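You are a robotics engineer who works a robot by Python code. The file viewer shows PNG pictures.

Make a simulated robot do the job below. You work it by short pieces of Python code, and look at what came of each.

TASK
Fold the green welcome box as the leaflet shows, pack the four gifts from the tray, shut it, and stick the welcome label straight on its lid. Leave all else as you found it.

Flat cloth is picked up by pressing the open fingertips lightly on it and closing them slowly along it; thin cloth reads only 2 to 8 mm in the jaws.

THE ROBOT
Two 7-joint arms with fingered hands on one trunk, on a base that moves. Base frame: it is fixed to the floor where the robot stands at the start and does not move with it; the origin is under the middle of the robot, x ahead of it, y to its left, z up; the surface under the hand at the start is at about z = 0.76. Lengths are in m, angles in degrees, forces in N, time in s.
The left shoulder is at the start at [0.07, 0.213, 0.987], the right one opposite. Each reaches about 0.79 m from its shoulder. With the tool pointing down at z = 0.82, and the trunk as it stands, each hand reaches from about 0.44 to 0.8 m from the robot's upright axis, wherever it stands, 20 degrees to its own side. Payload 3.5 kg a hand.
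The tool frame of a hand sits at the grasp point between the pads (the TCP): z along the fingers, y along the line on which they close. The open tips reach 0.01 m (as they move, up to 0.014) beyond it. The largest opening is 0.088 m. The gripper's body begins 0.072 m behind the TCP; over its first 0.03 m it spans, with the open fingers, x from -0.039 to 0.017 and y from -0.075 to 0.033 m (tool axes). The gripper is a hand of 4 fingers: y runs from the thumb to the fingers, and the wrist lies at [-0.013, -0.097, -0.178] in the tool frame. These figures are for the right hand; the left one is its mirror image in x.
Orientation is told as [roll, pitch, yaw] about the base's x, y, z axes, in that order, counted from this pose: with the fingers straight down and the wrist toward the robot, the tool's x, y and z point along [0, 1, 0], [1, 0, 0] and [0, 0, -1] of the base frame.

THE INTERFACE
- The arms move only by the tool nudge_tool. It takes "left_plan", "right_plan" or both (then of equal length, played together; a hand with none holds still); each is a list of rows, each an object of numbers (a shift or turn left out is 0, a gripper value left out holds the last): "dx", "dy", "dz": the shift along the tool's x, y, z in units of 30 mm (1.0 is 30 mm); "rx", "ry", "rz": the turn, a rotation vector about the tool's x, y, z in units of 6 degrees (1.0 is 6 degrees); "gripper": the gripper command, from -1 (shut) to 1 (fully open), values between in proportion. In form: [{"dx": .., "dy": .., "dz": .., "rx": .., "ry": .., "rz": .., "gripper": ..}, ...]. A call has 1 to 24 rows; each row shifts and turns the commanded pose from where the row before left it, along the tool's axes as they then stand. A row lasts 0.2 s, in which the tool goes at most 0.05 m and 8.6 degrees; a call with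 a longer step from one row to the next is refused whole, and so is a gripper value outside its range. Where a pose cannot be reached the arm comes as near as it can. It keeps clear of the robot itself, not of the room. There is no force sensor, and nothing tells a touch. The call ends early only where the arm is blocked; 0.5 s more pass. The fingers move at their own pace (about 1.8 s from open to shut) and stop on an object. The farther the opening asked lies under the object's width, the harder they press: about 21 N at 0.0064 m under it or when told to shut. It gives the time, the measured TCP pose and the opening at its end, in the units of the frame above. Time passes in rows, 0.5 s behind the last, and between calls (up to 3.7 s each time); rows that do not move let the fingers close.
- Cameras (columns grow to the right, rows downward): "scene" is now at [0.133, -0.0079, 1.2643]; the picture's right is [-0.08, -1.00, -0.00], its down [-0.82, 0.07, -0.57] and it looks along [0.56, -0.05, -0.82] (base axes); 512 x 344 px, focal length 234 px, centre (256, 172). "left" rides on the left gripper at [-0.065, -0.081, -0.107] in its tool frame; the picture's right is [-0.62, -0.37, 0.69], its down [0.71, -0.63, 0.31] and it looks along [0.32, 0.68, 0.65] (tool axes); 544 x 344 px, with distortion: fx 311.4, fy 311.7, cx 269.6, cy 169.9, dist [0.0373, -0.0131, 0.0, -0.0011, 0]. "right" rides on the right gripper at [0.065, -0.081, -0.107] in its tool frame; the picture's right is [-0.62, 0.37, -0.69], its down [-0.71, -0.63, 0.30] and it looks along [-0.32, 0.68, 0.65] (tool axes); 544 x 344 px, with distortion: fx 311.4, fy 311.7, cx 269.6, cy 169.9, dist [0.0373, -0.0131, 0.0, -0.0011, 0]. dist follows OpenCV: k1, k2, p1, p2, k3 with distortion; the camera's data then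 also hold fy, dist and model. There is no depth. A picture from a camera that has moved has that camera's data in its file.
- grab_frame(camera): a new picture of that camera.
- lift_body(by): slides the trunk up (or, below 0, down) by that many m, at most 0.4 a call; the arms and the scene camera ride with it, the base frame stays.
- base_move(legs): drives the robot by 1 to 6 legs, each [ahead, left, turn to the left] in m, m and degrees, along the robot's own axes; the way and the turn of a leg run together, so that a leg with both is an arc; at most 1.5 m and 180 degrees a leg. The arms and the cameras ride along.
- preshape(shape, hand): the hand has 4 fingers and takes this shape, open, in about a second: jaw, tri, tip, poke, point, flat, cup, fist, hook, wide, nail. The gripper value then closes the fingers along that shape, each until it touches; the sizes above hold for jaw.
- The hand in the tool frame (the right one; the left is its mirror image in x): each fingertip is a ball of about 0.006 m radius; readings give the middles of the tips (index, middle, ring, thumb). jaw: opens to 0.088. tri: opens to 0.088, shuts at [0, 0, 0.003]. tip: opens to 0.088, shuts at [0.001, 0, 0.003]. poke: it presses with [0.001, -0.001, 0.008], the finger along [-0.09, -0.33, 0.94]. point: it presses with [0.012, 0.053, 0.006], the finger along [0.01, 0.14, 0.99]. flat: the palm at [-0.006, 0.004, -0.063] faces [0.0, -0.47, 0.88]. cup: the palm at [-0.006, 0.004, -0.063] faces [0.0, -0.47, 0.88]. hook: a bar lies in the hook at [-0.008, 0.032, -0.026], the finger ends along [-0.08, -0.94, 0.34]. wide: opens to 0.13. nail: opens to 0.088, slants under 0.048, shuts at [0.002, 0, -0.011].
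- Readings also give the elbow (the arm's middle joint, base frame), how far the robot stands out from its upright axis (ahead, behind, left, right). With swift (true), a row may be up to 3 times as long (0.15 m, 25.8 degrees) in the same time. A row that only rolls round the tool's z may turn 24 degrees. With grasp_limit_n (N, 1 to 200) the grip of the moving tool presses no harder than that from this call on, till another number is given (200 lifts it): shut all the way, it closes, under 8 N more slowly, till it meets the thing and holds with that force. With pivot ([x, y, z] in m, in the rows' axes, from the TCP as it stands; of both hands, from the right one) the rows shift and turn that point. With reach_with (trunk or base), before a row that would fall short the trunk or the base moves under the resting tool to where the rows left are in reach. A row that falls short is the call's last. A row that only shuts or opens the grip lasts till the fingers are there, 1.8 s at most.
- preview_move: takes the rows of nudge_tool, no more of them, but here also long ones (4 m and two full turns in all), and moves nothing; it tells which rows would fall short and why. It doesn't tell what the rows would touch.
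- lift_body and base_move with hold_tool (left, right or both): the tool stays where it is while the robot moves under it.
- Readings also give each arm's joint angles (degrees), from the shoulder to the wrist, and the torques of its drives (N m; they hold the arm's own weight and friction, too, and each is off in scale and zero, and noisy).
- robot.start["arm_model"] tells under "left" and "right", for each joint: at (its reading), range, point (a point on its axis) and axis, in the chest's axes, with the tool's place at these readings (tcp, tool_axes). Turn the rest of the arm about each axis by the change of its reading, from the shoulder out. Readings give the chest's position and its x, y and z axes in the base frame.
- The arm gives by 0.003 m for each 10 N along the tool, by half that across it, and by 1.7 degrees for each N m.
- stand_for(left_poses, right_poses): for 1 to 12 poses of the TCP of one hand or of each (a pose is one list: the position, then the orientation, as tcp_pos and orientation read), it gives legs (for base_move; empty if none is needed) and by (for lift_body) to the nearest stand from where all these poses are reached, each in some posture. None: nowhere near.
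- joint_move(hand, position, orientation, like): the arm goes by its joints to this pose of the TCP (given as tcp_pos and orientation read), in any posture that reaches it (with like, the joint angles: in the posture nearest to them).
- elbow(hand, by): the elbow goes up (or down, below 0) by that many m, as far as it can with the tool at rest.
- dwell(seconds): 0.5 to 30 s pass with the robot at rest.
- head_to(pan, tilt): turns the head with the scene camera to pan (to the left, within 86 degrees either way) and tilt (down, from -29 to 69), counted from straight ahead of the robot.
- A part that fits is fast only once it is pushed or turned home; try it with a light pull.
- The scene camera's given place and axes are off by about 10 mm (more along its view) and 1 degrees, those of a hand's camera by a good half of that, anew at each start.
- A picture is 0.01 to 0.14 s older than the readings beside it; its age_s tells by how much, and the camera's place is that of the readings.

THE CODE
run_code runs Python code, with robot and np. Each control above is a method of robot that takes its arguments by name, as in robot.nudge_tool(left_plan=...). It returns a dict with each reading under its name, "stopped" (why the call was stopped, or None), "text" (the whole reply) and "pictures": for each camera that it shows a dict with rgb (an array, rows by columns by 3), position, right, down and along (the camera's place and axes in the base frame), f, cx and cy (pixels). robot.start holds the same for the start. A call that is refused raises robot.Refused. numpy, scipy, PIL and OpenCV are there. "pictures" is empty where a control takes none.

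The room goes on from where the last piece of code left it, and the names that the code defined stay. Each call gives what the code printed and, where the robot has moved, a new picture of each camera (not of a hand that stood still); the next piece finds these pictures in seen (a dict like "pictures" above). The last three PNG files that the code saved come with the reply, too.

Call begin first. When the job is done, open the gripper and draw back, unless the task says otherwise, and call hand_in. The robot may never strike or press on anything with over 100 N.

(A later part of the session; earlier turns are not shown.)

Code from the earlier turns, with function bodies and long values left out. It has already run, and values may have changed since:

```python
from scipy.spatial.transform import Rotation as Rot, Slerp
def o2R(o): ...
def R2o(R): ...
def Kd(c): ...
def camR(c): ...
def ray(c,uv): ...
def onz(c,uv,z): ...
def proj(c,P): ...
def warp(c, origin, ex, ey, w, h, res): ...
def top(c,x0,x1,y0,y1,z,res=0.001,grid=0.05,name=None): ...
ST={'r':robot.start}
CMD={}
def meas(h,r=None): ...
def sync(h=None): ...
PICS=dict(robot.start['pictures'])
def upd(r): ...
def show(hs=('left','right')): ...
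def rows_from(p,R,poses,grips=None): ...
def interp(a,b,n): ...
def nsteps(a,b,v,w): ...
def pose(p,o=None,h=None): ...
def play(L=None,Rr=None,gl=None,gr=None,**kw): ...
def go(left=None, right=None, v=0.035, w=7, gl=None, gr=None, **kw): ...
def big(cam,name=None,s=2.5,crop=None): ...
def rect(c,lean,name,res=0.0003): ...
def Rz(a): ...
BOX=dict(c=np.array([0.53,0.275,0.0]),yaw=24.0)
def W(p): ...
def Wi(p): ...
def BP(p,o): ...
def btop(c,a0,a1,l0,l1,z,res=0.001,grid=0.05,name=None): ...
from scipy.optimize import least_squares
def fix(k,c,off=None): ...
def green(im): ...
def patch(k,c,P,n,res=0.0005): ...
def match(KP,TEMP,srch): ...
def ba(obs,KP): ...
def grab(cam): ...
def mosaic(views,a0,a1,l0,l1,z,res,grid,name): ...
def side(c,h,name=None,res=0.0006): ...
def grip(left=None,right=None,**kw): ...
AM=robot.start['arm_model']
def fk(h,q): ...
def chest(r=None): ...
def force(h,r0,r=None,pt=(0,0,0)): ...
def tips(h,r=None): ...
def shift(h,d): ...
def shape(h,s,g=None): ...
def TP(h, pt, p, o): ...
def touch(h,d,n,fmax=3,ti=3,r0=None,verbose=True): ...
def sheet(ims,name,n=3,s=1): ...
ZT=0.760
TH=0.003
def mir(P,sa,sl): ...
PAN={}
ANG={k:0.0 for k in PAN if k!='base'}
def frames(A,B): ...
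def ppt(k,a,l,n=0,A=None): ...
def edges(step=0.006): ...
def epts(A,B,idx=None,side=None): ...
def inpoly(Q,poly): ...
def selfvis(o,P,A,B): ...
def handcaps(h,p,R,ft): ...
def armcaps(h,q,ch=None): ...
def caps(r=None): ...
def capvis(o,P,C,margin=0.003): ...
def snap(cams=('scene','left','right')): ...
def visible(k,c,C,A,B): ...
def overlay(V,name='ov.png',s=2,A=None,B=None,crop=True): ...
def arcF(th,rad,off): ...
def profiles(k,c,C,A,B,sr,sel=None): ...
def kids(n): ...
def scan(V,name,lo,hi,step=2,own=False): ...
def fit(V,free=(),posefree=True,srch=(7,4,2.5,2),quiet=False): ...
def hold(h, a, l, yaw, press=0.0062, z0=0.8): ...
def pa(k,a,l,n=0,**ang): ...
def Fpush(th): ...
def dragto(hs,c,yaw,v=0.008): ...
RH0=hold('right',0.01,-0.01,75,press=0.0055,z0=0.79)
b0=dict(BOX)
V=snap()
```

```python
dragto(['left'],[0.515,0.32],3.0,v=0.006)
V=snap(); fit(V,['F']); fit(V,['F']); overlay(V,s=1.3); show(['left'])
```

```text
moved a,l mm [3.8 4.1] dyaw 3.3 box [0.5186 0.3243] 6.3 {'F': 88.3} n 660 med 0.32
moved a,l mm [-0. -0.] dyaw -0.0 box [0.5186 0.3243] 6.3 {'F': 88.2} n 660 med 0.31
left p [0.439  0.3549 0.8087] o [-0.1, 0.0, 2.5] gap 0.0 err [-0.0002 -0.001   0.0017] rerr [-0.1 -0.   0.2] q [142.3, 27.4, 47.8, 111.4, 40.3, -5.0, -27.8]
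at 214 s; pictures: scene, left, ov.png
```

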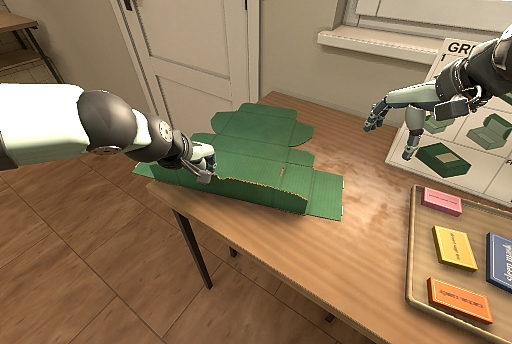

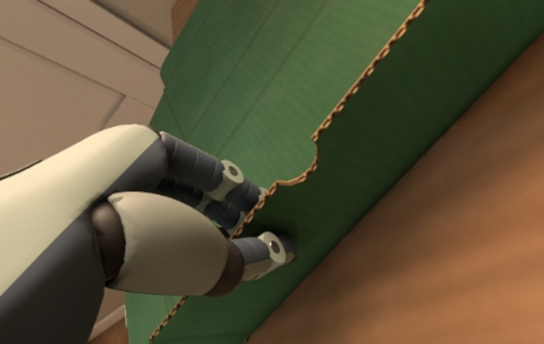

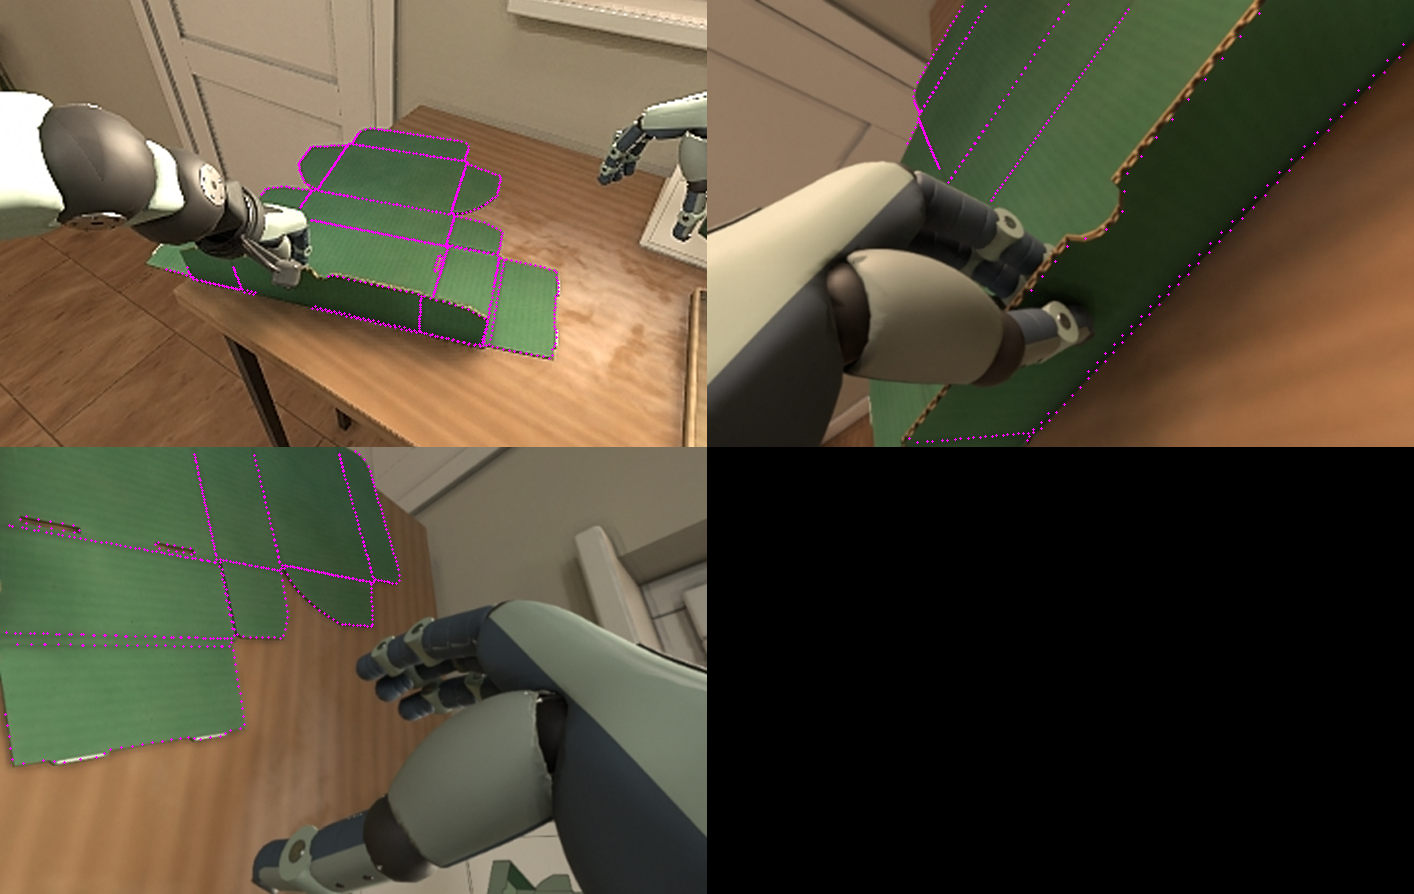

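```python
grip(left=0.0,grasp_limit_n=200)
go(left=shift('left',[0,0,0.12]),v=0.02)
go(left=BP([-0.08,0.18,0.96],[0,0,-10]))
V=snap(); fit(V,['F'])
ims=[]
for pan,tilt in [(75,50),(35,60),(0,69),(-45,60)]:
    upd(robot.head_to(pan=pan,tilt=tilt)); ims.append(grab('scene')['rgb'])
    if pan==0: Sd=PICS['scene']
sheet(ims,'a.png',2,1.5)
print(ST['r']['text'])
```

```text
moved a,l mm [-0.3 -0.5] dyaw -0.0 box [0.5183 0.3238] 6.3 {'F': 87.6} n 992 med 0.41
t: 226.1
left_tcp_pos: [0.4196, 0.4938, 0.9621]
left_orientation: [-0.1, -0.2, -3.5]
left_finger_gap: 0.0442
left_shape: jaw
left_fingertips: [[-0.0062, 0.0279, 0.0039], [0.0103, 0.0276, 0.0031], [0.0223, 0.0283, -0.0001], [0.0004, -0.0288, 0.0015]]
left_joint angles: [153.9, 33.0, 39.5, 80.9, 45.8, -40.3, -59.7]
left_joint torques: [10.04, -2.39, 5.98, -4.29, -0.52, 0.21, 0.08]
left_elbow: [0.0468, 0.4626, 1.1268]
right_tcp_pos: [0.5505, 0.0339, 0.9322]
right_orientation: [0.3, -0.1, 45.4]
right_finger_gap: 0.0721
right_shape: jaw
right_fingertips: [[0.0051, 0.0433, 0.0024], [-0.0093, 0.0441, 0.0027], [-0.0234, 0.0442, 0.0003], [-0.0002, -0.0444, 0.0014]]
right_joint angles: [157.6, 48.6, 52.4, 103.5, 62.4, -25.2, -52.4]
right_joint torques: [9.19, -5.92, 5.22, -3.42, -0.61, 0.27, 0.06]
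right_elbow: [0.3331, -0.2617, 1.0975]
trunk travel left (down, up): [-0.47, 0.37]
robot x, y, heading: [0.0064, 0.0489, 24.2]
stands out: [0.616, 0.265, 0.435, 0.496]
chest position: [0.0124, 0.0527, 0.9065]
chest axes: [[0.911, 0.4124, -0.0027], [-0.4124, 0.911, 0.0002], [0.0026, 0.0009, 1.0]]
head pan, tilt: [-44.9, 60.0]
at 226 s; pictures: scene, left, a.png
```

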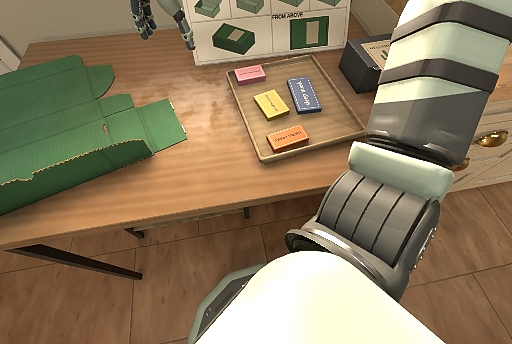

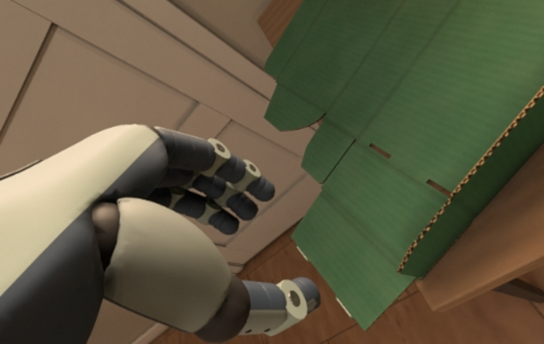

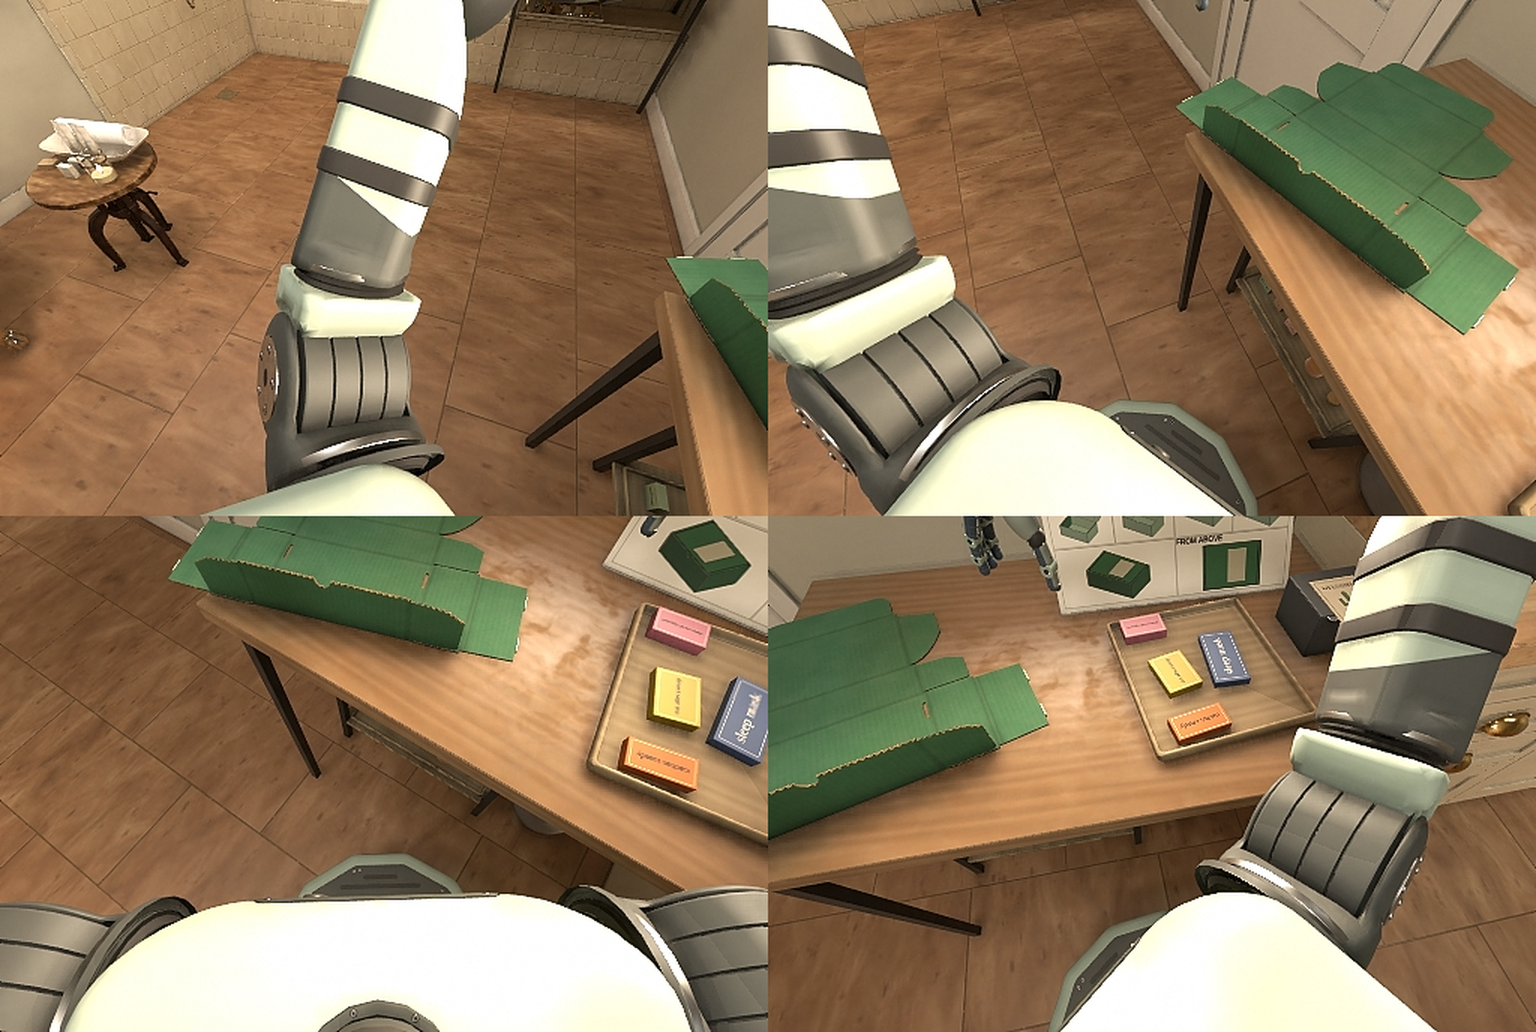

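```python
def ik(h,P,ch=None,q0=None):
    cp,cR=ch or chest(); q0=np.array(q0 if q0 is not None else ST['r'][h+'_joint angles'],float)
    pt=(P[0]-cp)@cR; Rt=cR.T@P[1]; rg=np.array(AM[h]['range'])
    def res(q):
        p,R,_,_=fk(h,q); return np.r_[(p-pt)*1000,np.degrees(Rot.from_matrix(R@Rt.T).as_rotvec())*2,(q-q0)*0.01]
    s=least_squares(res,np.clip(q0,rg[:,0]+1,rg[:,1]-1),bounds=(rg[:,0],rg[:,1]),max_nfev=40)
    return s.x,np.linalg.norm(s.fun[:6])
def stand(x,y,hd,z): return (np.array([x,y,z])+Rz(hd)@[0.004,0,0],Rz(hd))
def segdist(Q,poly):
    poly=np.array(poly); d=np.full(len(Q),9.)
    for i in range(len(poly)):
        a,b=poly[i],poly[i-1]; t=np.clip((Q-a)@(b-a)/((b-a)@(b-a)),0,1); d=np.minimum(d,np.linalg.norm(a+t[:,None]*(b-a)-Q,axis=1))
    return np.where(inpoly(Q,poly),0,d)
CN=['i1','i2','im','m1','m2','mm','r1','r2','rm','t1','t2','wrist','cam','brk','upper','fore','fore2']
TAB=[(0.399,0.510),(0.205,-0.450),(0.793,-0.566),(0.987,0.394)]
def clear(h,P,ft=None,q=None,ch=None,lim=0.01,**ang):
    A=dict(ANG);A.update(ang); C=handcaps(h,P[0],P[1],ft or ST['r'][h+'_fingertips'])
    if q is not None: C+=armcaps(h,q,ch)
    pts=np.concatenate([a+(b-a)*np.linspace(0,1,8)[:,None] for a,b,r in C]); rad=np.repeat([c[2] for c in C],8); out={}
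    for k,(R,t) in frames(A,BOX).items():
        Q=(pts-t)@R; d=np.hypot(segdist(Q[:,:2],PAN[k][3]),Q[:,2])-rad-TH/2; i=d.argmin()
        if d[i]<lim: out[k]=(CN[i//8],round(d[i]*1000))
    dz=np.maximum(np.maximum(pts[:,2]-ZT,ZT-0.08-pts[:,2]),0); d=np.hypot(segdist(pts[:,:2],TAB),dz)-rad; i=d.argmin()
    if d[i]<lim: out['table']=(CN[i//8],round(d[i]*1000))
    return out
FT_POINT={'right':[[0.0119,0.0534,-0.0013],[-0.0077,-0.0072,-0.0433],[-0.0213,-0.0089,-0.0476],[0.0161,0.0281,-0.0221]]}
FT_POINT['left']=[[-x,y,z] for x,y,z in FT_POINT['right']]
IP=FT_POINT['left'][0]
def lidpose(th): return TP('left',IP,pa('lid',0.235,0.135,-0.022,B=th),[0,-38,-85])
def rootpose(th): return TP('left',IP,pa('B',0.133,0.075,-0.008,B=th),[0,-10,-92])
HP=BP([-0.03,0.045,0.772],[0,0,55])
for st in [(0.17,0.66,-40,0.9),(0.10,0.55,-25,0.9),(0.12,0.62,-35,0.85),(0.22,0.72,-50,0.88)]:
    ch=stand(*st); print('stand',st); q=[140,30,35,90,30,-35,-70]
    for nm,P in [('lid0',lidpose(0)),('lid45',lidpose(45)),('lid95',lidpose(95)),('root80',rootpose(80)),('root130',rootpose(130))]:
        q,e=ik('left',P,ch,q); print(' ',nm,q.round(0),round(e,1),Wi(armcaps('left',q,ch)[1][0]))
    q,e=ik('right',HP,ch,[130,25,50,80,30,-45,-85]); print('  hold',q.round(0),round(e,1),Wi(armcaps('right',q,ch)[1][0]))
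for th in (0,30,60,95): print(th,clear('left',lidpose(th),FT_POINT['left'],B=th))
for th in (70,90,110,130): print(th,clear('left',rootpose(th),FT_POINT['left'],B=th),clear('right',HP,B=th))
```

```text
stand (0.17, 0.66, -40, 0.9)
  lid0 [124.  78.  26. 112. -15.  -8. -97.] 0.0 [0.1545 0.6099 0.9208]
  lid45 [143.  88.  42. 123.  18.  -5. -87.] 0.0 [0.1319 0.646  0.9109]
  lid95 [151.  85.  57. 144.  34.   6. -61.] 3.8 [0.1321 0.6422 0.9368]
  root80 [138.  55.  55. 125.  37.  -5. -60.] 0.0 [0.1545 0.5278 1.0301]
  root130 [139.  51.  58. 133.  37.   2. -50.] 0.0 [0.1503 0.5128 1.0438]
  hold [128.  28.  55. 104.  24. -40. -94.] 0.0 [-0.344  -0.0678  1.0573]
stand (0.1, 0.55, -25, 0.9)
  lid0 [103.  60.  44.  83. -23. -32. -87.] 0.0 [0.0497 0.5412 0.9168]
  lid45 [127.  68.  44.  98.  -2. -29. -85.] 0.0 [0.0186 0.5832 0.9614]
  lid95 [144.  81.  52. 126.  20. -15. -78.] 0.0 [-0.0219  0.6334  0.9454]
  root80 [135.  51.  51. 109.  28. -23. -77.] 0.0 [0.0268 0.5172 1.0322]
  root130 [137.  52.  52. 121.  28. -16. -71.] 0.0 [0.0217 0.527  1.0338]
  hold [130.  28.  57. 111.  24. -27. -78.] 0.0 [-0.3144 -0.1617  1.0627]
stand (0.12, 0.62, -35, 0.85)
  lid0 [126.  72.  32. 100. -11. -21. -89.] 0.0 [0.0887 0.5931 0.8915]
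  lid45 [147.  77.  39. 108.  13. -20. -82.] 0.0 [0.0672 0.6214 0.9092]
  lid95 [163.  81.  48. 131.  31.  -8. -65.] 0.0 [0.0506 0.6422 0.9097]
  root80 [147.  51.  48. 113.  32. -22. -66.] 0.0 [0.069  0.5314 1.0087]
  root130 [149.  51.  50. 122.  32. -15. -58.] 0.0 [0.064  0.5341 1.0145]
  hold [132.  24.  59.  99.  25. -43. -86.] 0.0 [-0.3516 -0.0858  1.0267]
stand (0.22, 0.72, -50, 0.88)
  lid0 [ 131.   98.   34.  127.    4.    5. -103.] 0.0 [0.2086 0.6507 0.8465]
  lid45 [144.  97.  55. 136.  34.   8. -79.] 0.0 [0.2134 0.6455 0.8584]
  lid95 [146.  77.  77. 144.  50.   3. -42.] 21.6 [0.2307 0.5922 0.956 ]
  root80 [135.  57.  70. 130.  52.   1. -46.] 0.0 [0.2336 0.5003 1.004 ]
  root130 [136.  50.  72. 137.  52.   6. -34.] 0.0 [0.2222 0.4719 1.0263]
  hold [ 130.   24.   53.   96.   22.  -52. -102.] 0.0 [-0.3454  0.0083  1.0473]
0 {'DL': ('i1', -3)}
30 {'DL': ('i1', -1)}
60 {'DL': ('i1', 5)}
95 {'DL': ('t2', 7)}
70 {'B': ('t2', -4), 'eBL': ('t2', 0), 'lid': ('i1', -9), 'DL': ('mm', -10)} {'base': ('m2', 0), 'F': ('t1', 5), 'table': ('m2', 3)}
90 {'B': ('t2', -1), 'eBL': ('t2', 3), 'lid': ('t2', -4), 'DL': ('t2', -3)} {'base': ('m2', 0), 'F': ('t1', 5), 'table': ('m2', 3)}
110 {'B': ('i2', 0), 'eBL': ('t2', 7), 'lid': ('t2', 2), 'DL': ('t2', 2)} {'base': ('m2', 0), 'F': ('t1', 5), 'table': ('m2', 3)}
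130 {'B': ('i2', 0), 'lid': ('i2', 5), 'DL': ('t2', 7)} {'base': ('m2', 0), 'F': ('t1', 5), 'B': ('r1', 10), 'lid': ('wrist', -33), 'tuck': ('wrist', -35), 'table': ('m2', 3)}
at 226 s; pictures: none, as the robot has not moved
```

```python
def drive(x,y,hd,via=None):
    legs=[]; cx,cy,ch=ST['r']['robot x, y, heading']
    for (tx,ty,th) in (via or [])+[(x,y,hd)]:
        d=np.array([tx-cx,ty-cy,0])@Rz(ch); t=np.radians(th-ch)
        if abs(t)>1e-3:
            M=np.array([[np.sin(t),-(1-np.cos(t))],[1-np.cos(t),np.sin(t)]])/t; d[:2]=np.linalg.solve(M,d[:2])
        legs.append([float(d[0]),float(d[1]),float(th-ch)]); cx,cy,ch=tx,ty,th
    r=upd(robot.base_move(legs=legs)); sync(); print(r['robot x, y, heading'])
def RP(p,o):
    x,y,hd=ST['r']['robot x, y, heading']; return (np.array([x,y,0])+Rz(hd)@np.array(p,float),Rz(hd)@o2R(o))
def look(p=(0.02,0,0.82)):
    cp,cR=chest(); d=(W(p)-cp-cR@[0.09,0,0.27])@cR
    upd(robot.head_to(pan=float(np.degrees(np.arctan2(d[1],d[0]))),tilt=float(min(69,np.degrees(np.arctan2(-d[2],np.hypot(d[0],d[1])))))))
go(left=RP([0.47,0.22,0.99],[0,0,-20]),right=RP([0.47,-0.20,0.99],[0,0,20]))
drive(0.09,0.53,-23,via=[(0.0,0.35,0)])
look()
V=snap(); fit(V,['F']); overlay(V,s=1.3)
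```

```text
[0.0905, 0.5318, -22.5]
moved a,l mm [-0.9  0.5] dyaw -0.2 box [0.5174 0.3242] 6.1 {'F': 86.9} n 920 med 0.41
at 233 s; pictures: scene, right, left, ov.png
```

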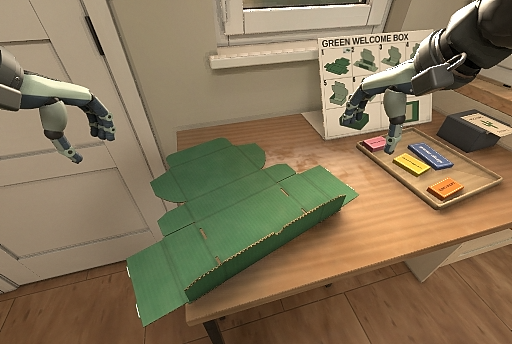

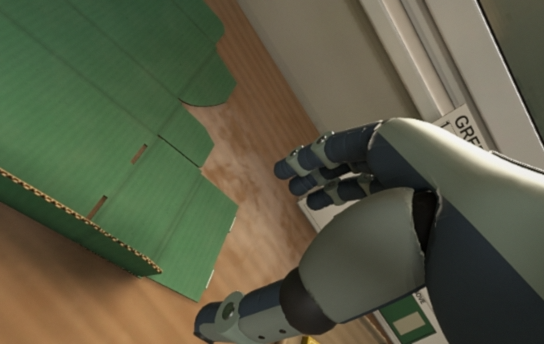

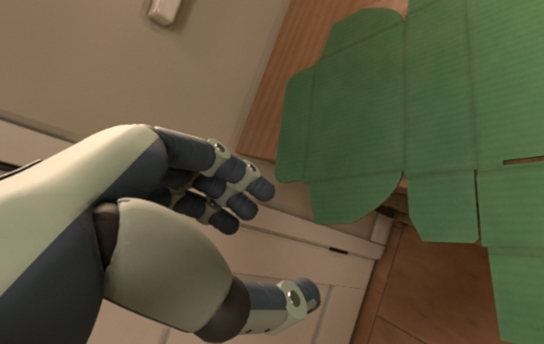

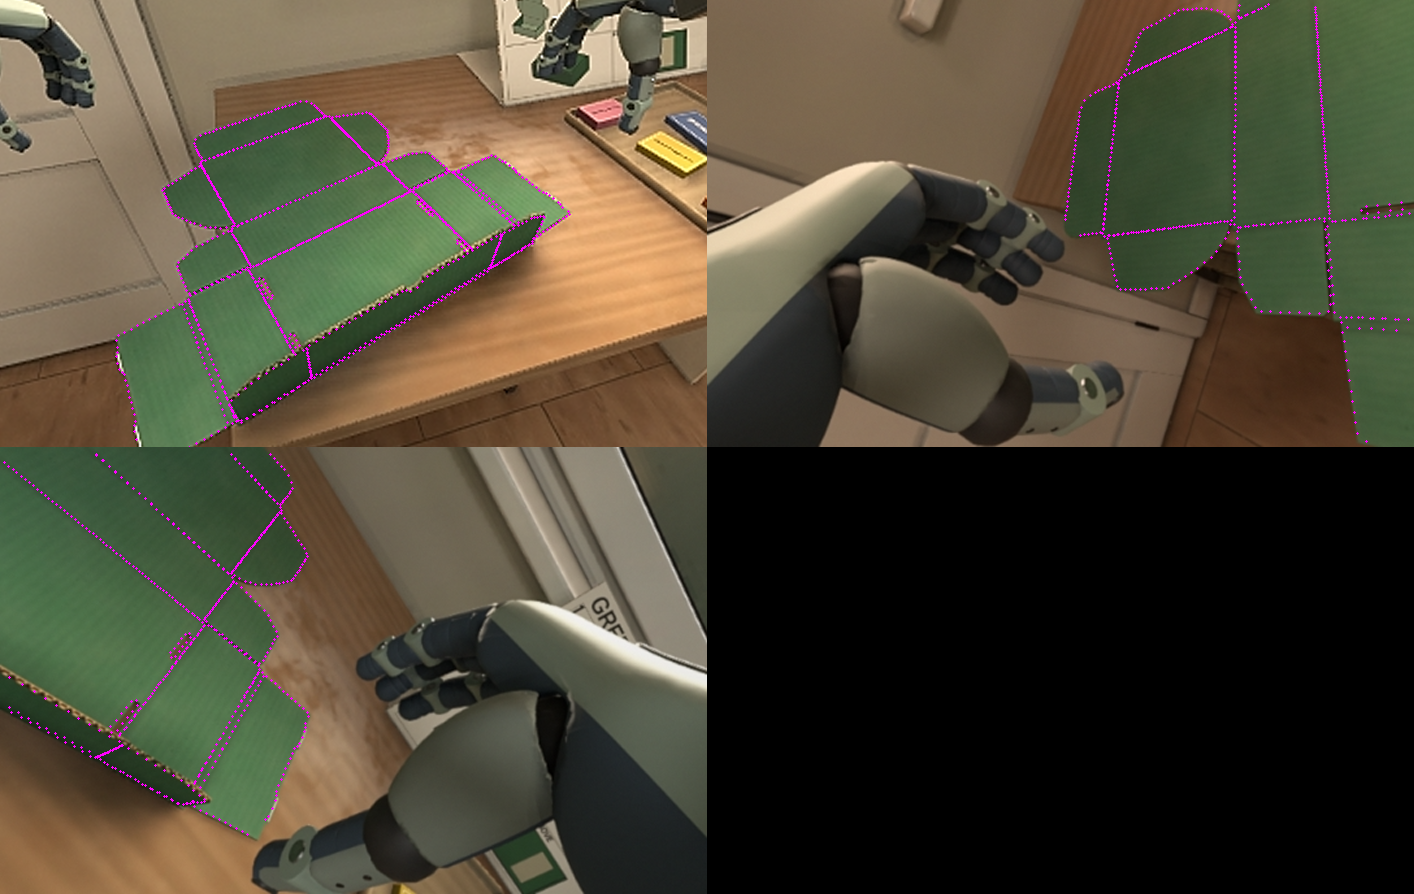

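```python
grip(right=0.0); ftR=np.array(ST['r']['right_fingertips'])
res=[]
for yaw in (20,35,50,65,80):
  for roll in (0,10,20,30):
    for a in (-0.03,-0.02,-0.01):
        P=BP([a,0.04,0.772],[roll,0,yaw])
        c=clear('right',P,lim=0.05,B=130)
        res.append((yaw,roll,a,c.get('F',(0,50))[1],min(c.get(k,(0,50))[1] for k in('lid','tuck','DR','DL')),c.get('B',(0,50))[1]))
for r_ in res:
    if r_[3]>=4 and r_[4]>-25: print(r_)
```

```text
(20, 0, -0.02, 6, -18, 0)
(20, 10, -0.02, 8, -23, 0)
(20, 20, -0.02, 9, -24, 0)
(20, 30, -0.02, 11, -22, -3)
(50, 20, -0.01, 34, -22, -8)
(50, 30, -0.01, 36, -18, -9)
(65, 10, -0.01, 40, -17, -9)
(65, 20, -0.03, 23, -24, 1)
(65, 20, -0.02, 33, -16, -8)
(65, 20, -0.01, 43, -12, -9)
(65, 30, -0.03, 22, -18, -11)
(65, 30, -0.02, 32, -19, -8)
(80, 0, -0.01, 33, -18, 1)
(80, 10, -0.03, 30, -21, 14)
(80, 10, -0.02, 40, -14, 4)
(80, 10, -0.01, 42, -13, -6)
(80, 20, -0.03, 30, -14, 2)
(80, 20, -0.02, 40, -16, -5)
(80, 20, -0.01, 50, -24, -9)
(80, 30, -0.02, 39, -18, -9)
(80, 30, -0.01, 49, -12, -9)
at 234 s; pictures: scene, right
```

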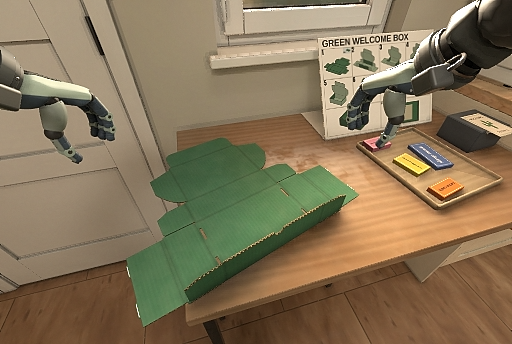

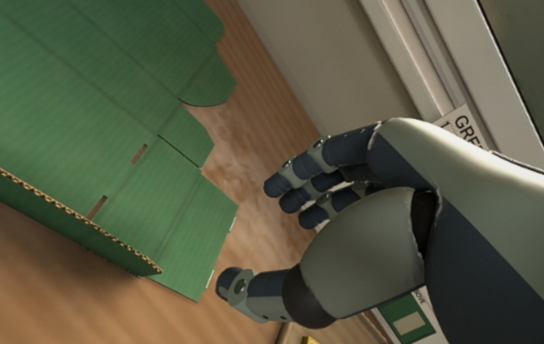

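```python
res=[]
for yaw in (35,50,65,80):
  for roll in (-10,-20,-30):
    for a in (-0.035,-0.025,-0.015,-0.005):
        P=BP([a,0.04,0.772],[roll,0,yaw])
        c=clear('right',P,lim=0.05,B=130)
        res.append((yaw,roll,a,c.get('F',(0,50)),min(c.get(k,(0,50))[1] for k in('lid','tuck','DR','DL')),c.get('B',(0,50))[1]))
for r_ in res:
    if r_[3][1]>=0 and r_[4]>-25: print(r_)
```

```text
(35, -10, -0.025, ('t1', 3), -12, 6)
(35, -10, -0.015, ('t1', 13), -19, -3)
(35, -20, -0.025, ('t1', 0), -4, 9)
(35, -20, -0.015, ('t1', 10), -12, -1)
(35, -20, -0.005, ('wrist', 20), -13, -9)
(35, -30, -0.015, ('t1', 6), -6, 3)
(35, -30, -0.005, ('wrist', 11), -14, -7)
(50, -10, -0.025, ('t1', 9), -22, 9)
(50, -20, -0.025, ('t1', 3), -1, 14)
(50, -20, -0.015, ('t1', 13), -9, 4)
(50, -20, -0.005, ('wrist', 20), -16, -6)
(50, -30, -0.015, ('t1', 4), -1, 9)
(50, -30, -0.005, ('wrist', 11), -9, -1)
(65, -20, -0.025, ('t1', 6), -12, 20)
(65, -20, -0.015, ('t1', 16), -19, 10)
(65, -30, -0.015, ('t1', 4), 4, 16)
(65, -30, -0.005, ('im', 11), -4, 7)
(80, -20, -0.035, ('t1', 1), -20, 38)
(80, -30, -0.015, ('im', 4), -6, 23)
(80, -30, -0.005, ('im', 12), -13, 14)
at 234 s; pictures: none, as the robot has not moved
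```

```python
def hold2(h,a,l,o,press=0.006,z0=0.87,zs=0.7692,via=True):
    ft=np.array(ST['r'][h+'_fingertips']); R=BP([0,0,0],o)[1]; low=(ft@R.T)[:,2].min(); z=zs-low
    if via: go(**{h:BP([a,l,z0],o)},v=0.03)
    go(**{h:BP([a,l,z+0.008],o)},v=0.012); r0=ST['r']
    go(**{h:BP([a,l,z-press],o)},v=0.004); print('hold',force(h,r0).round(1),tips(h).round(4).tolist()); return r0
grip(right=0.25)
RH0=hold2('right',-0.018,0.035,[-18,-1.5,58],press=0.007,z0=0.90)
shape('left','point')
print(ST['r']['left_fingertips'])
P0=TP('left',IP,[0.235,0.20,0.742],[0,-38,-85])
go(left=TP('left',IP,[0.22,0.24,0.88],[0,-30,-80]))
show()
V=snap(); fit(V,['F']); overlay(V,s=1.3)
```

```text
hold [-1.3  0.4 15.3] [[-0.0042, 0.0661, 0.77], [0.0059, 0.06, 0.7743], [0.0179, 0.0549, 0.7821], [-0.0368, 0.007, 0.7705]]
[[-0.0107, 0.0527, 0.0005], [0.0084, -0.0065, -0.043], [0.0209, -0.0082, -0.049], [-0.0154, 0.0282, -0.0225]]
left p [0.7103 0.6323 0.8548] o [0.3, -29.8, -74.1] gap 0.0002 err [ 0.0011 -0.0012  0.0026] rerr [ 0.3 -0.2 -0.1] q [136.6, 76.4, 50.4, 91.2, 28.1, -40.9, -97.4]
right p [0.4947 0.3607 0.7731] o [-18.1, -2.1, 64.5] gap 0.0513 err [-0.001   0.0036  0.0075] rerr [ 0.5 -0.4  0.4] q [129.3, 31.8, 59.5, 120.5, 26.5, -5.6, -87.2]
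moved a,l mm [ 0.4 -0.5] dyaw 0.2 box [0.5179 0.3238] 6.4 {'F': 87.4} n 554 med 0.42
at 246 s; pictures: scene, right, left, ov.png
```

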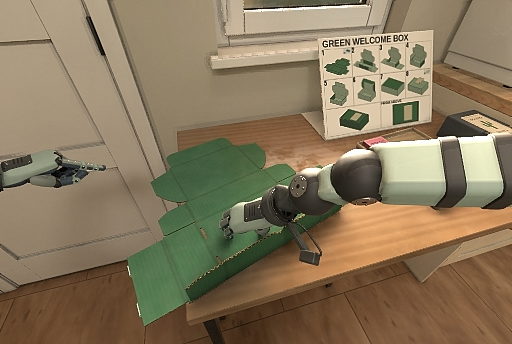

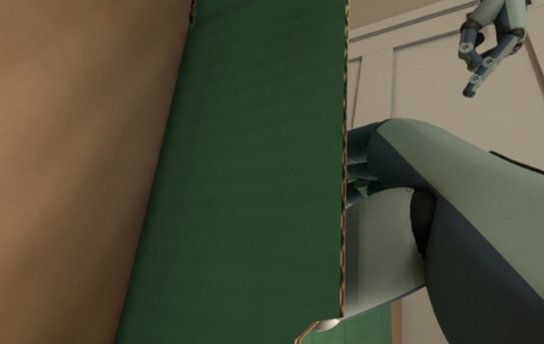

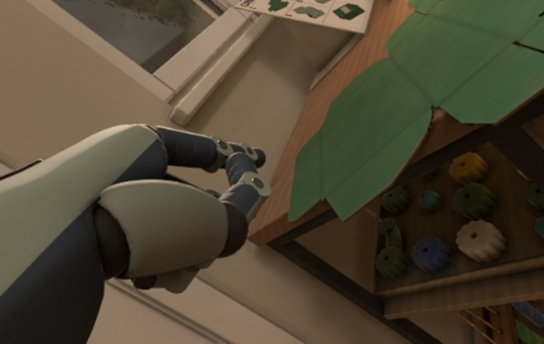

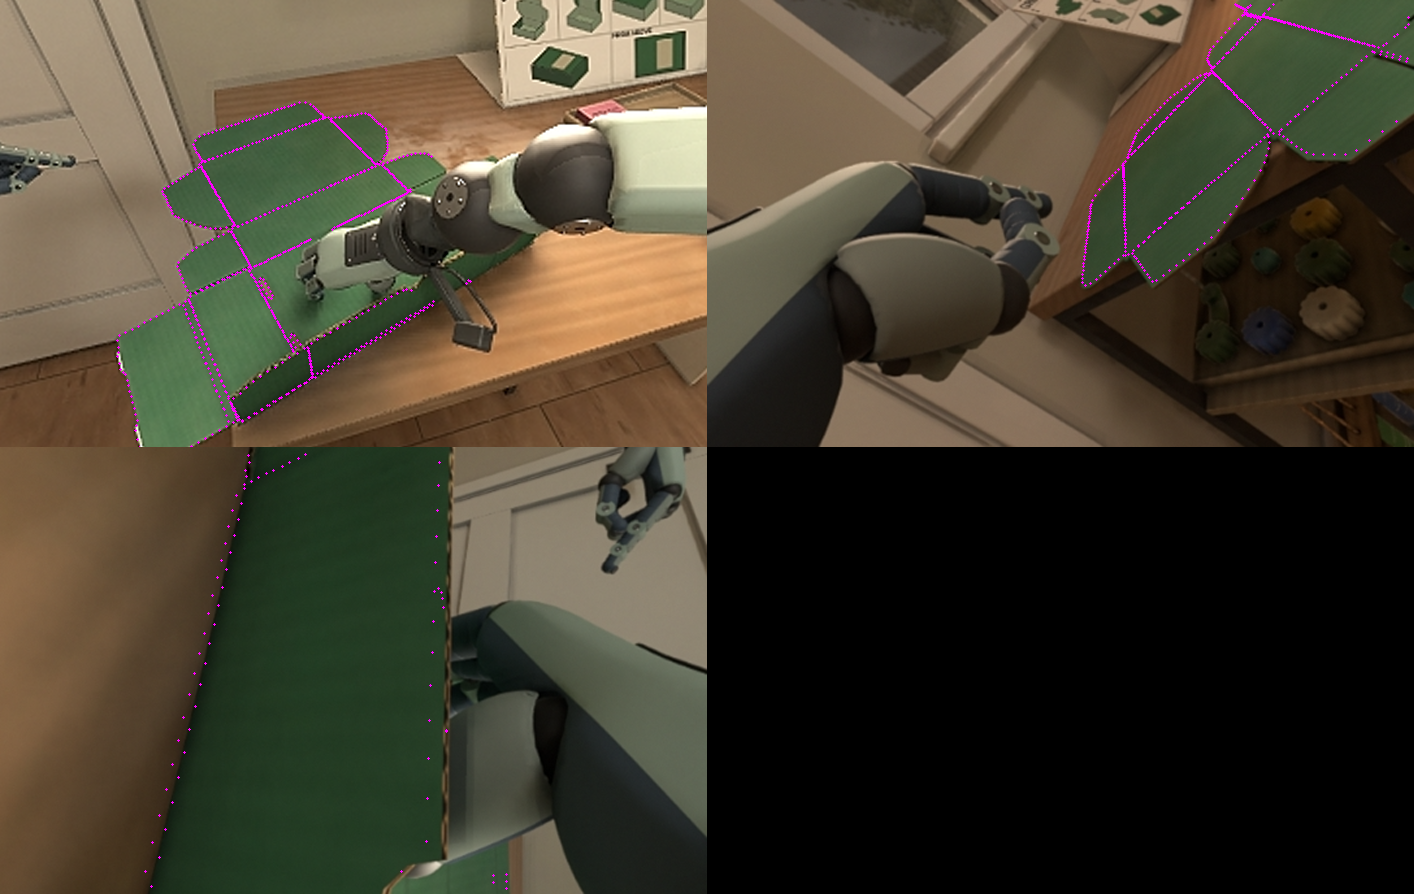

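```python
go(left=[TP('left',IP,[0.235,0.20,0.80],[0,-38,-85]),TP('left',IP,[0.235,0.195,0.732],[0,-38,-85]),TP('left',IP,[0.235,0.135,0.732],[0,-38,-85])],v=0.02)
L0=ST['r']; show(['left']); a=grab('left')['rgb']
go(left=[lidpose(t) for t in (0,5,10,15,20,25,30,35)],v=0.012)
ANG.update(B=28,lid=8,DL=8)
V=snap(); fit(V,['B','lid','DL'],posefree=False); fit(V,['B','lid','DL']); overlay(V[:2],s=1.3); print(force('left',L0))
```

```text
left p [0.7401 0.524  0.6977] o [0.1, -37.8, -78.5] gap 0.0002 err [ 0.0002 -0.0029 -0.0004] rerr [ 0.2 -0.   0.2] q [94.5, 57.8, 54.3, 77.1, -18.5, -35.7, -89.9]
moved a,l mm [ 0. -0.] dyaw -0.0 box [0.5179 0.3238] 6.4 {'B': 22.7, 'lid': 10.7, 'DL': 20.6} n 514 med 0.14
moved a,l mm [ 0.3 -0.6] dyaw -0.0 box [0.5182 0.3232] 6.4 {'B': 22.8, 'lid': 10.4, 'DL': 20.7} n 520 med 0.14
[ 0.3925  3.9271 -0.4569]
at 252 s; pictures: scene, left, ov.png
```

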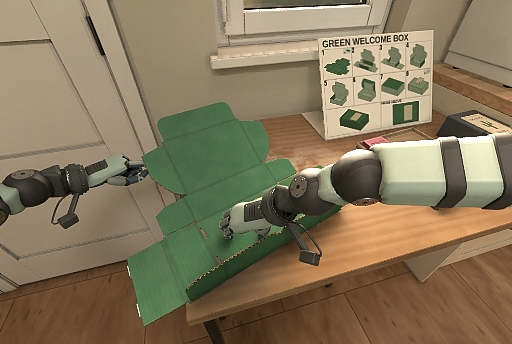

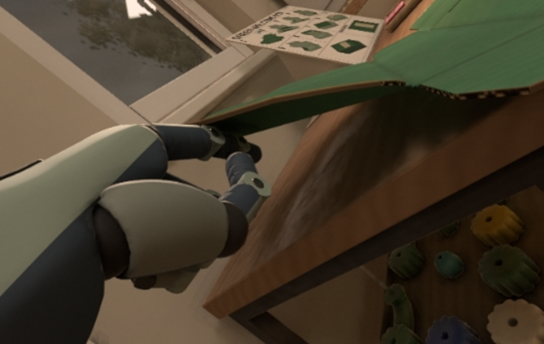

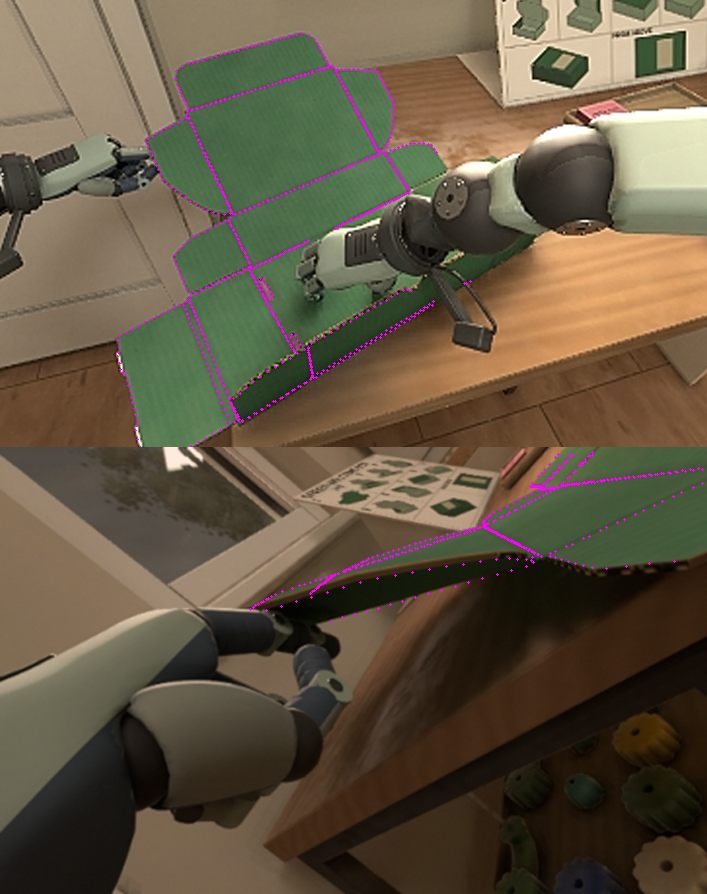

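```python
def lidpose(th,pitch=-58,a=0.215,l=0.085,lid=8): return TP('left',IP,pa('lid',a,l,-0.0095,B=th,lid=lid),[0,pitch,-88])
q=ST['r']['left_joint angles']
for th,p,a in [(24,-58,0.225),(40,-58,0.215),(55,-55,0.20),(70,-48,0.185),(85,-38,0.17),(95,-28,0.16)]:
    P=lidpose(th,p,a); q,e=ik('left',P,None,q); print(th,q.round(0),round(e,1),clear('left',P,q=q,B=th,lid=8,DL=3,lim=0.015))
```

```text
24 [ 84.  54.  69.  77. -33. -34. -84.] 0.0 {'lid': ('i2', 1), 'DL': ('im', -7)}
40 [ 90.  59.  68.  90. -28. -29. -87.] 0.0 {'lid': ('i2', 2), 'DL': ('im', -5)}
55 [ 96.  64.  66. 101. -20. -23. -90.] 0.0 {'lid': ('i2', 2), 'DL': ('im', -4)}
70 [104.  68.  65. 111.  -7. -18. -91.] 0.0 {'lid': ('i2', 2), 'DL': ('im', -3)}
85 [112.  69.  66. 117.   8. -13. -88.] 0.0 {'eBL': ('t1', 12), 'lid': ('i2', 3), 'DL': ('t2', -3)}
95 [120.  67.  66. 119.  21. -13. -83.] 0.0 {'B': ('i2', 11), 'eBL': ('t1', 13), 'lid': ('i2', 2), 'DL': ('t2', -2)}
at 252 s; pictures: none, as the robot has not moved
```

```python
go(left=[TP('left',IP,pa('lid',0.23,0.125,-0.014,B=24,lid=10),[0,-58,-88]),lidpose(24,-58,0.225)],v=0.008,w=4)
go(left=[lidpose(32,-58,0.22),lidpose(40,-58,0.215),lidpose(48,-57,0.208),lidpose(55,-55,0.20),lidpose(62,-52,0.19),lidpose(70,-48,0.185)],v=0.012,w=4)
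ANG.update(B=70,lid=8,DL=8)
V=snap(); fit(V,['B','lid','DL'],posefree=False); fit(V,['B','lid','DL','DR','tuck']); overlay(V[:2],s=1.3); print(force('left',L0))
```

```text
moved a,l mm [-0.  0.] dyaw -0.0 box [0.5182 0.3232] 6.4 {'B': 68.7, 'lid': 9.7, 'DL': 6.6} n 611 med 0.17
moved a,l mm [-0.2  0.2] dyaw -0.1 box [0.5179 0.3234] 6.2 {'B': 68.4, 'lid': 10.2, 'DL': 7.0, 'DR': 0.3, 'tuck': -0.4} n 623 med 0.18
[ 3.6708  3.2651 -0.2485]
at 258 s; pictures: scene, left, ov.png
```

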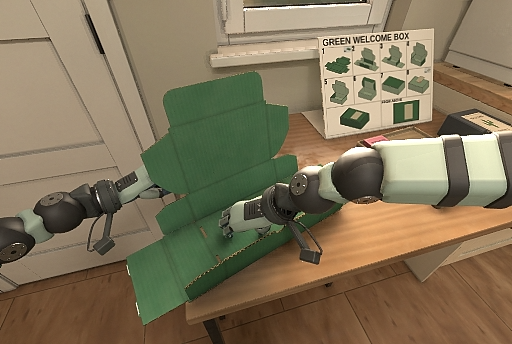

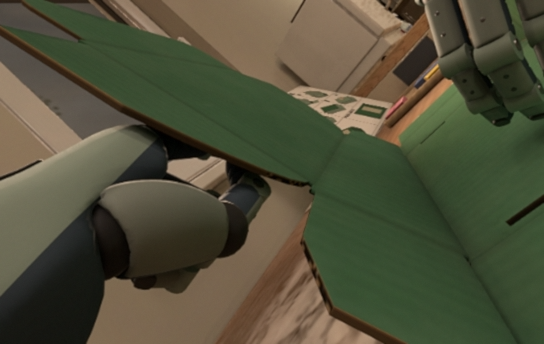

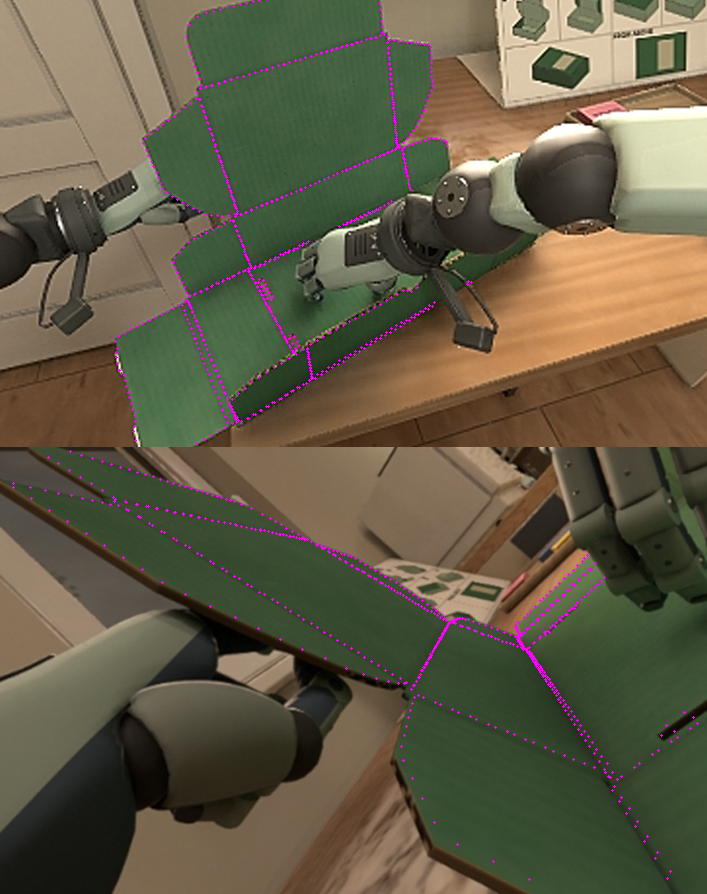

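```python
def rootpose(th,pitch=-15,a=0.134,l=0.075,yaw=-92): return TP('left',IP,pa('B',a,l,-0.008,B=th),[0,pitch,yaw])
wp=[lidpose(78,-43,0.178),lidpose(85,-38,0.17),lidpose(92,-30,0.16),rootpose(99,-24,0.148,0.08),rootpose(106,-18,0.138),rootpose(112,-15)]
for th in (112,120,132): print(th,clear('left',rootpose(th),B=th,lid=0,DL=0,lim=0.015))
go(left=wp,v=0.01,w=4)
ANG.update(B=110,lid=4,DL=5)
V=snap(); fit(V,['B','lid','DL'],posefree=False); fit(V,['B','lid','DL','DR','tuck']); overlay(V[:2],s=1.3); print(force('left',L0),force('right',RH0))
```

```text
112 {'B': ('i2', 1), 'eBL': ('t2', 4), 'lid': ('t2', 2), 'DL': ('t2', 2)}
120 {'B': ('i2', 1), 'eBL': ('t2', 6), 'lid': ('t2', 4), 'DL': ('t2', 4)}
132 {'B': ('i2', 0), 'eBL': ('t2', 8), 'lid': ('i2', 6), 'DL': ('t2', 6)}
moved a,l mm [-0. -0.] dyaw 0.0 box [0.5179 0.3234] 6.2 {'B': 106.6, 'lid': 5.8, 'DL': 6.4} n 511 med 0.30
moved a,l mm [ 0.4 -0.4] dyaw 0.2 box [0.5184 0.3231] 6.5 {'B': 106.8, 'lid': 6.0, 'DL': 4.2, 'DR': -0.2, 'tuck': -1.6} n 528 med 0.26
[2.9136 3.2092 5.4576] [ 0.0483  3.1793 14.2728]
at 260 s; pictures: scene, left, ov.png
```

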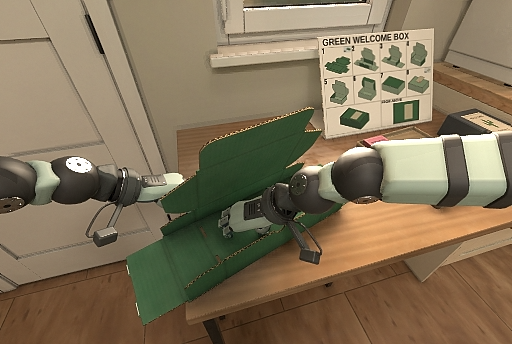

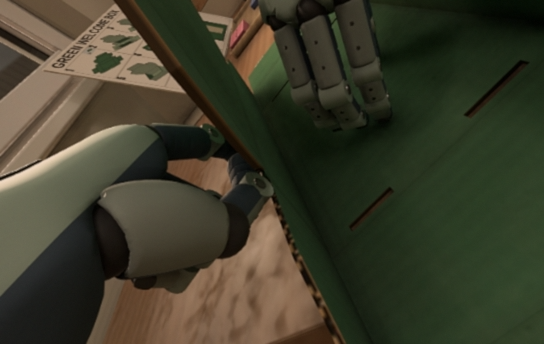

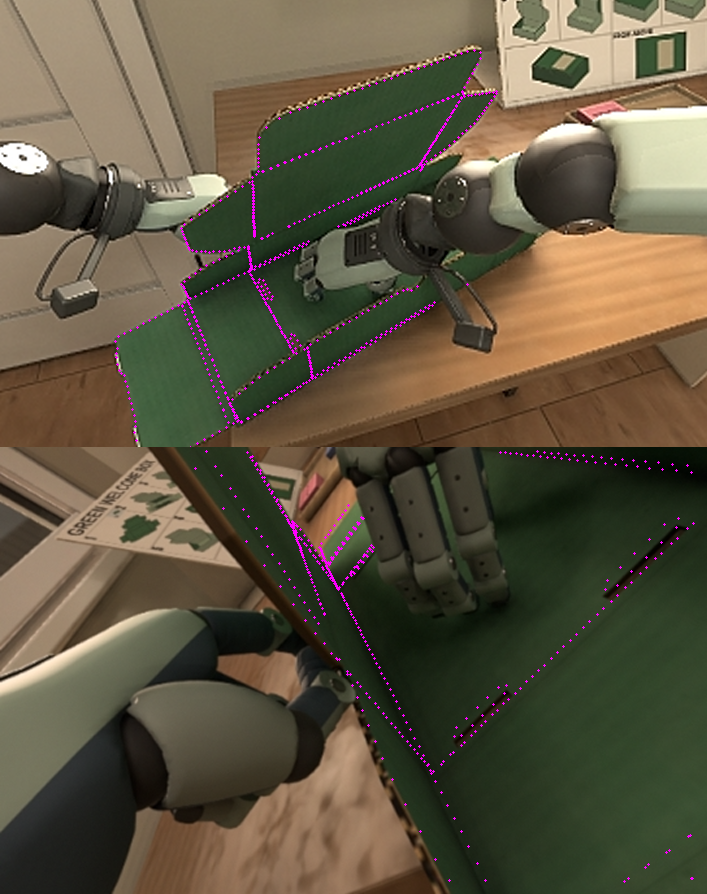

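```python
go(left=[rootpose(t) for t in (118,124,130)],v=0.006)
ANG.update(B=124,lid=5)
V=snap(); fit(V,['B','lid','DL'],posefree=False); fit(V,['B','lid','DL','DR','tuck']); print(force('left',L0),force('right',RH0),tips('left')[0])
overlay(V[:2],s=1.3)
```

```text
moved a,l mm [-0.  0.] dyaw -0.0 box [0.5184 0.3231] 6.5 {'B': 125.5, 'lid': 3.2, 'DL': 2.7} n 416 med 0.26
moved a,l mm [-0.6  0.1] dyaw -0.2 box [0.5177 0.3231] 6.2 {'B': 125.9, 'lid': 2.4, 'DL': 2.4, 'DR': -2.0, 'tuck': -1.1} n 411 med 0.18
[6.2149 1.9809 5.6359] [-0.4432  2.7654 14.531 ] [0.0452 0.0726 0.8122]
at 262 s; pictures: scene, left, ov.png
```

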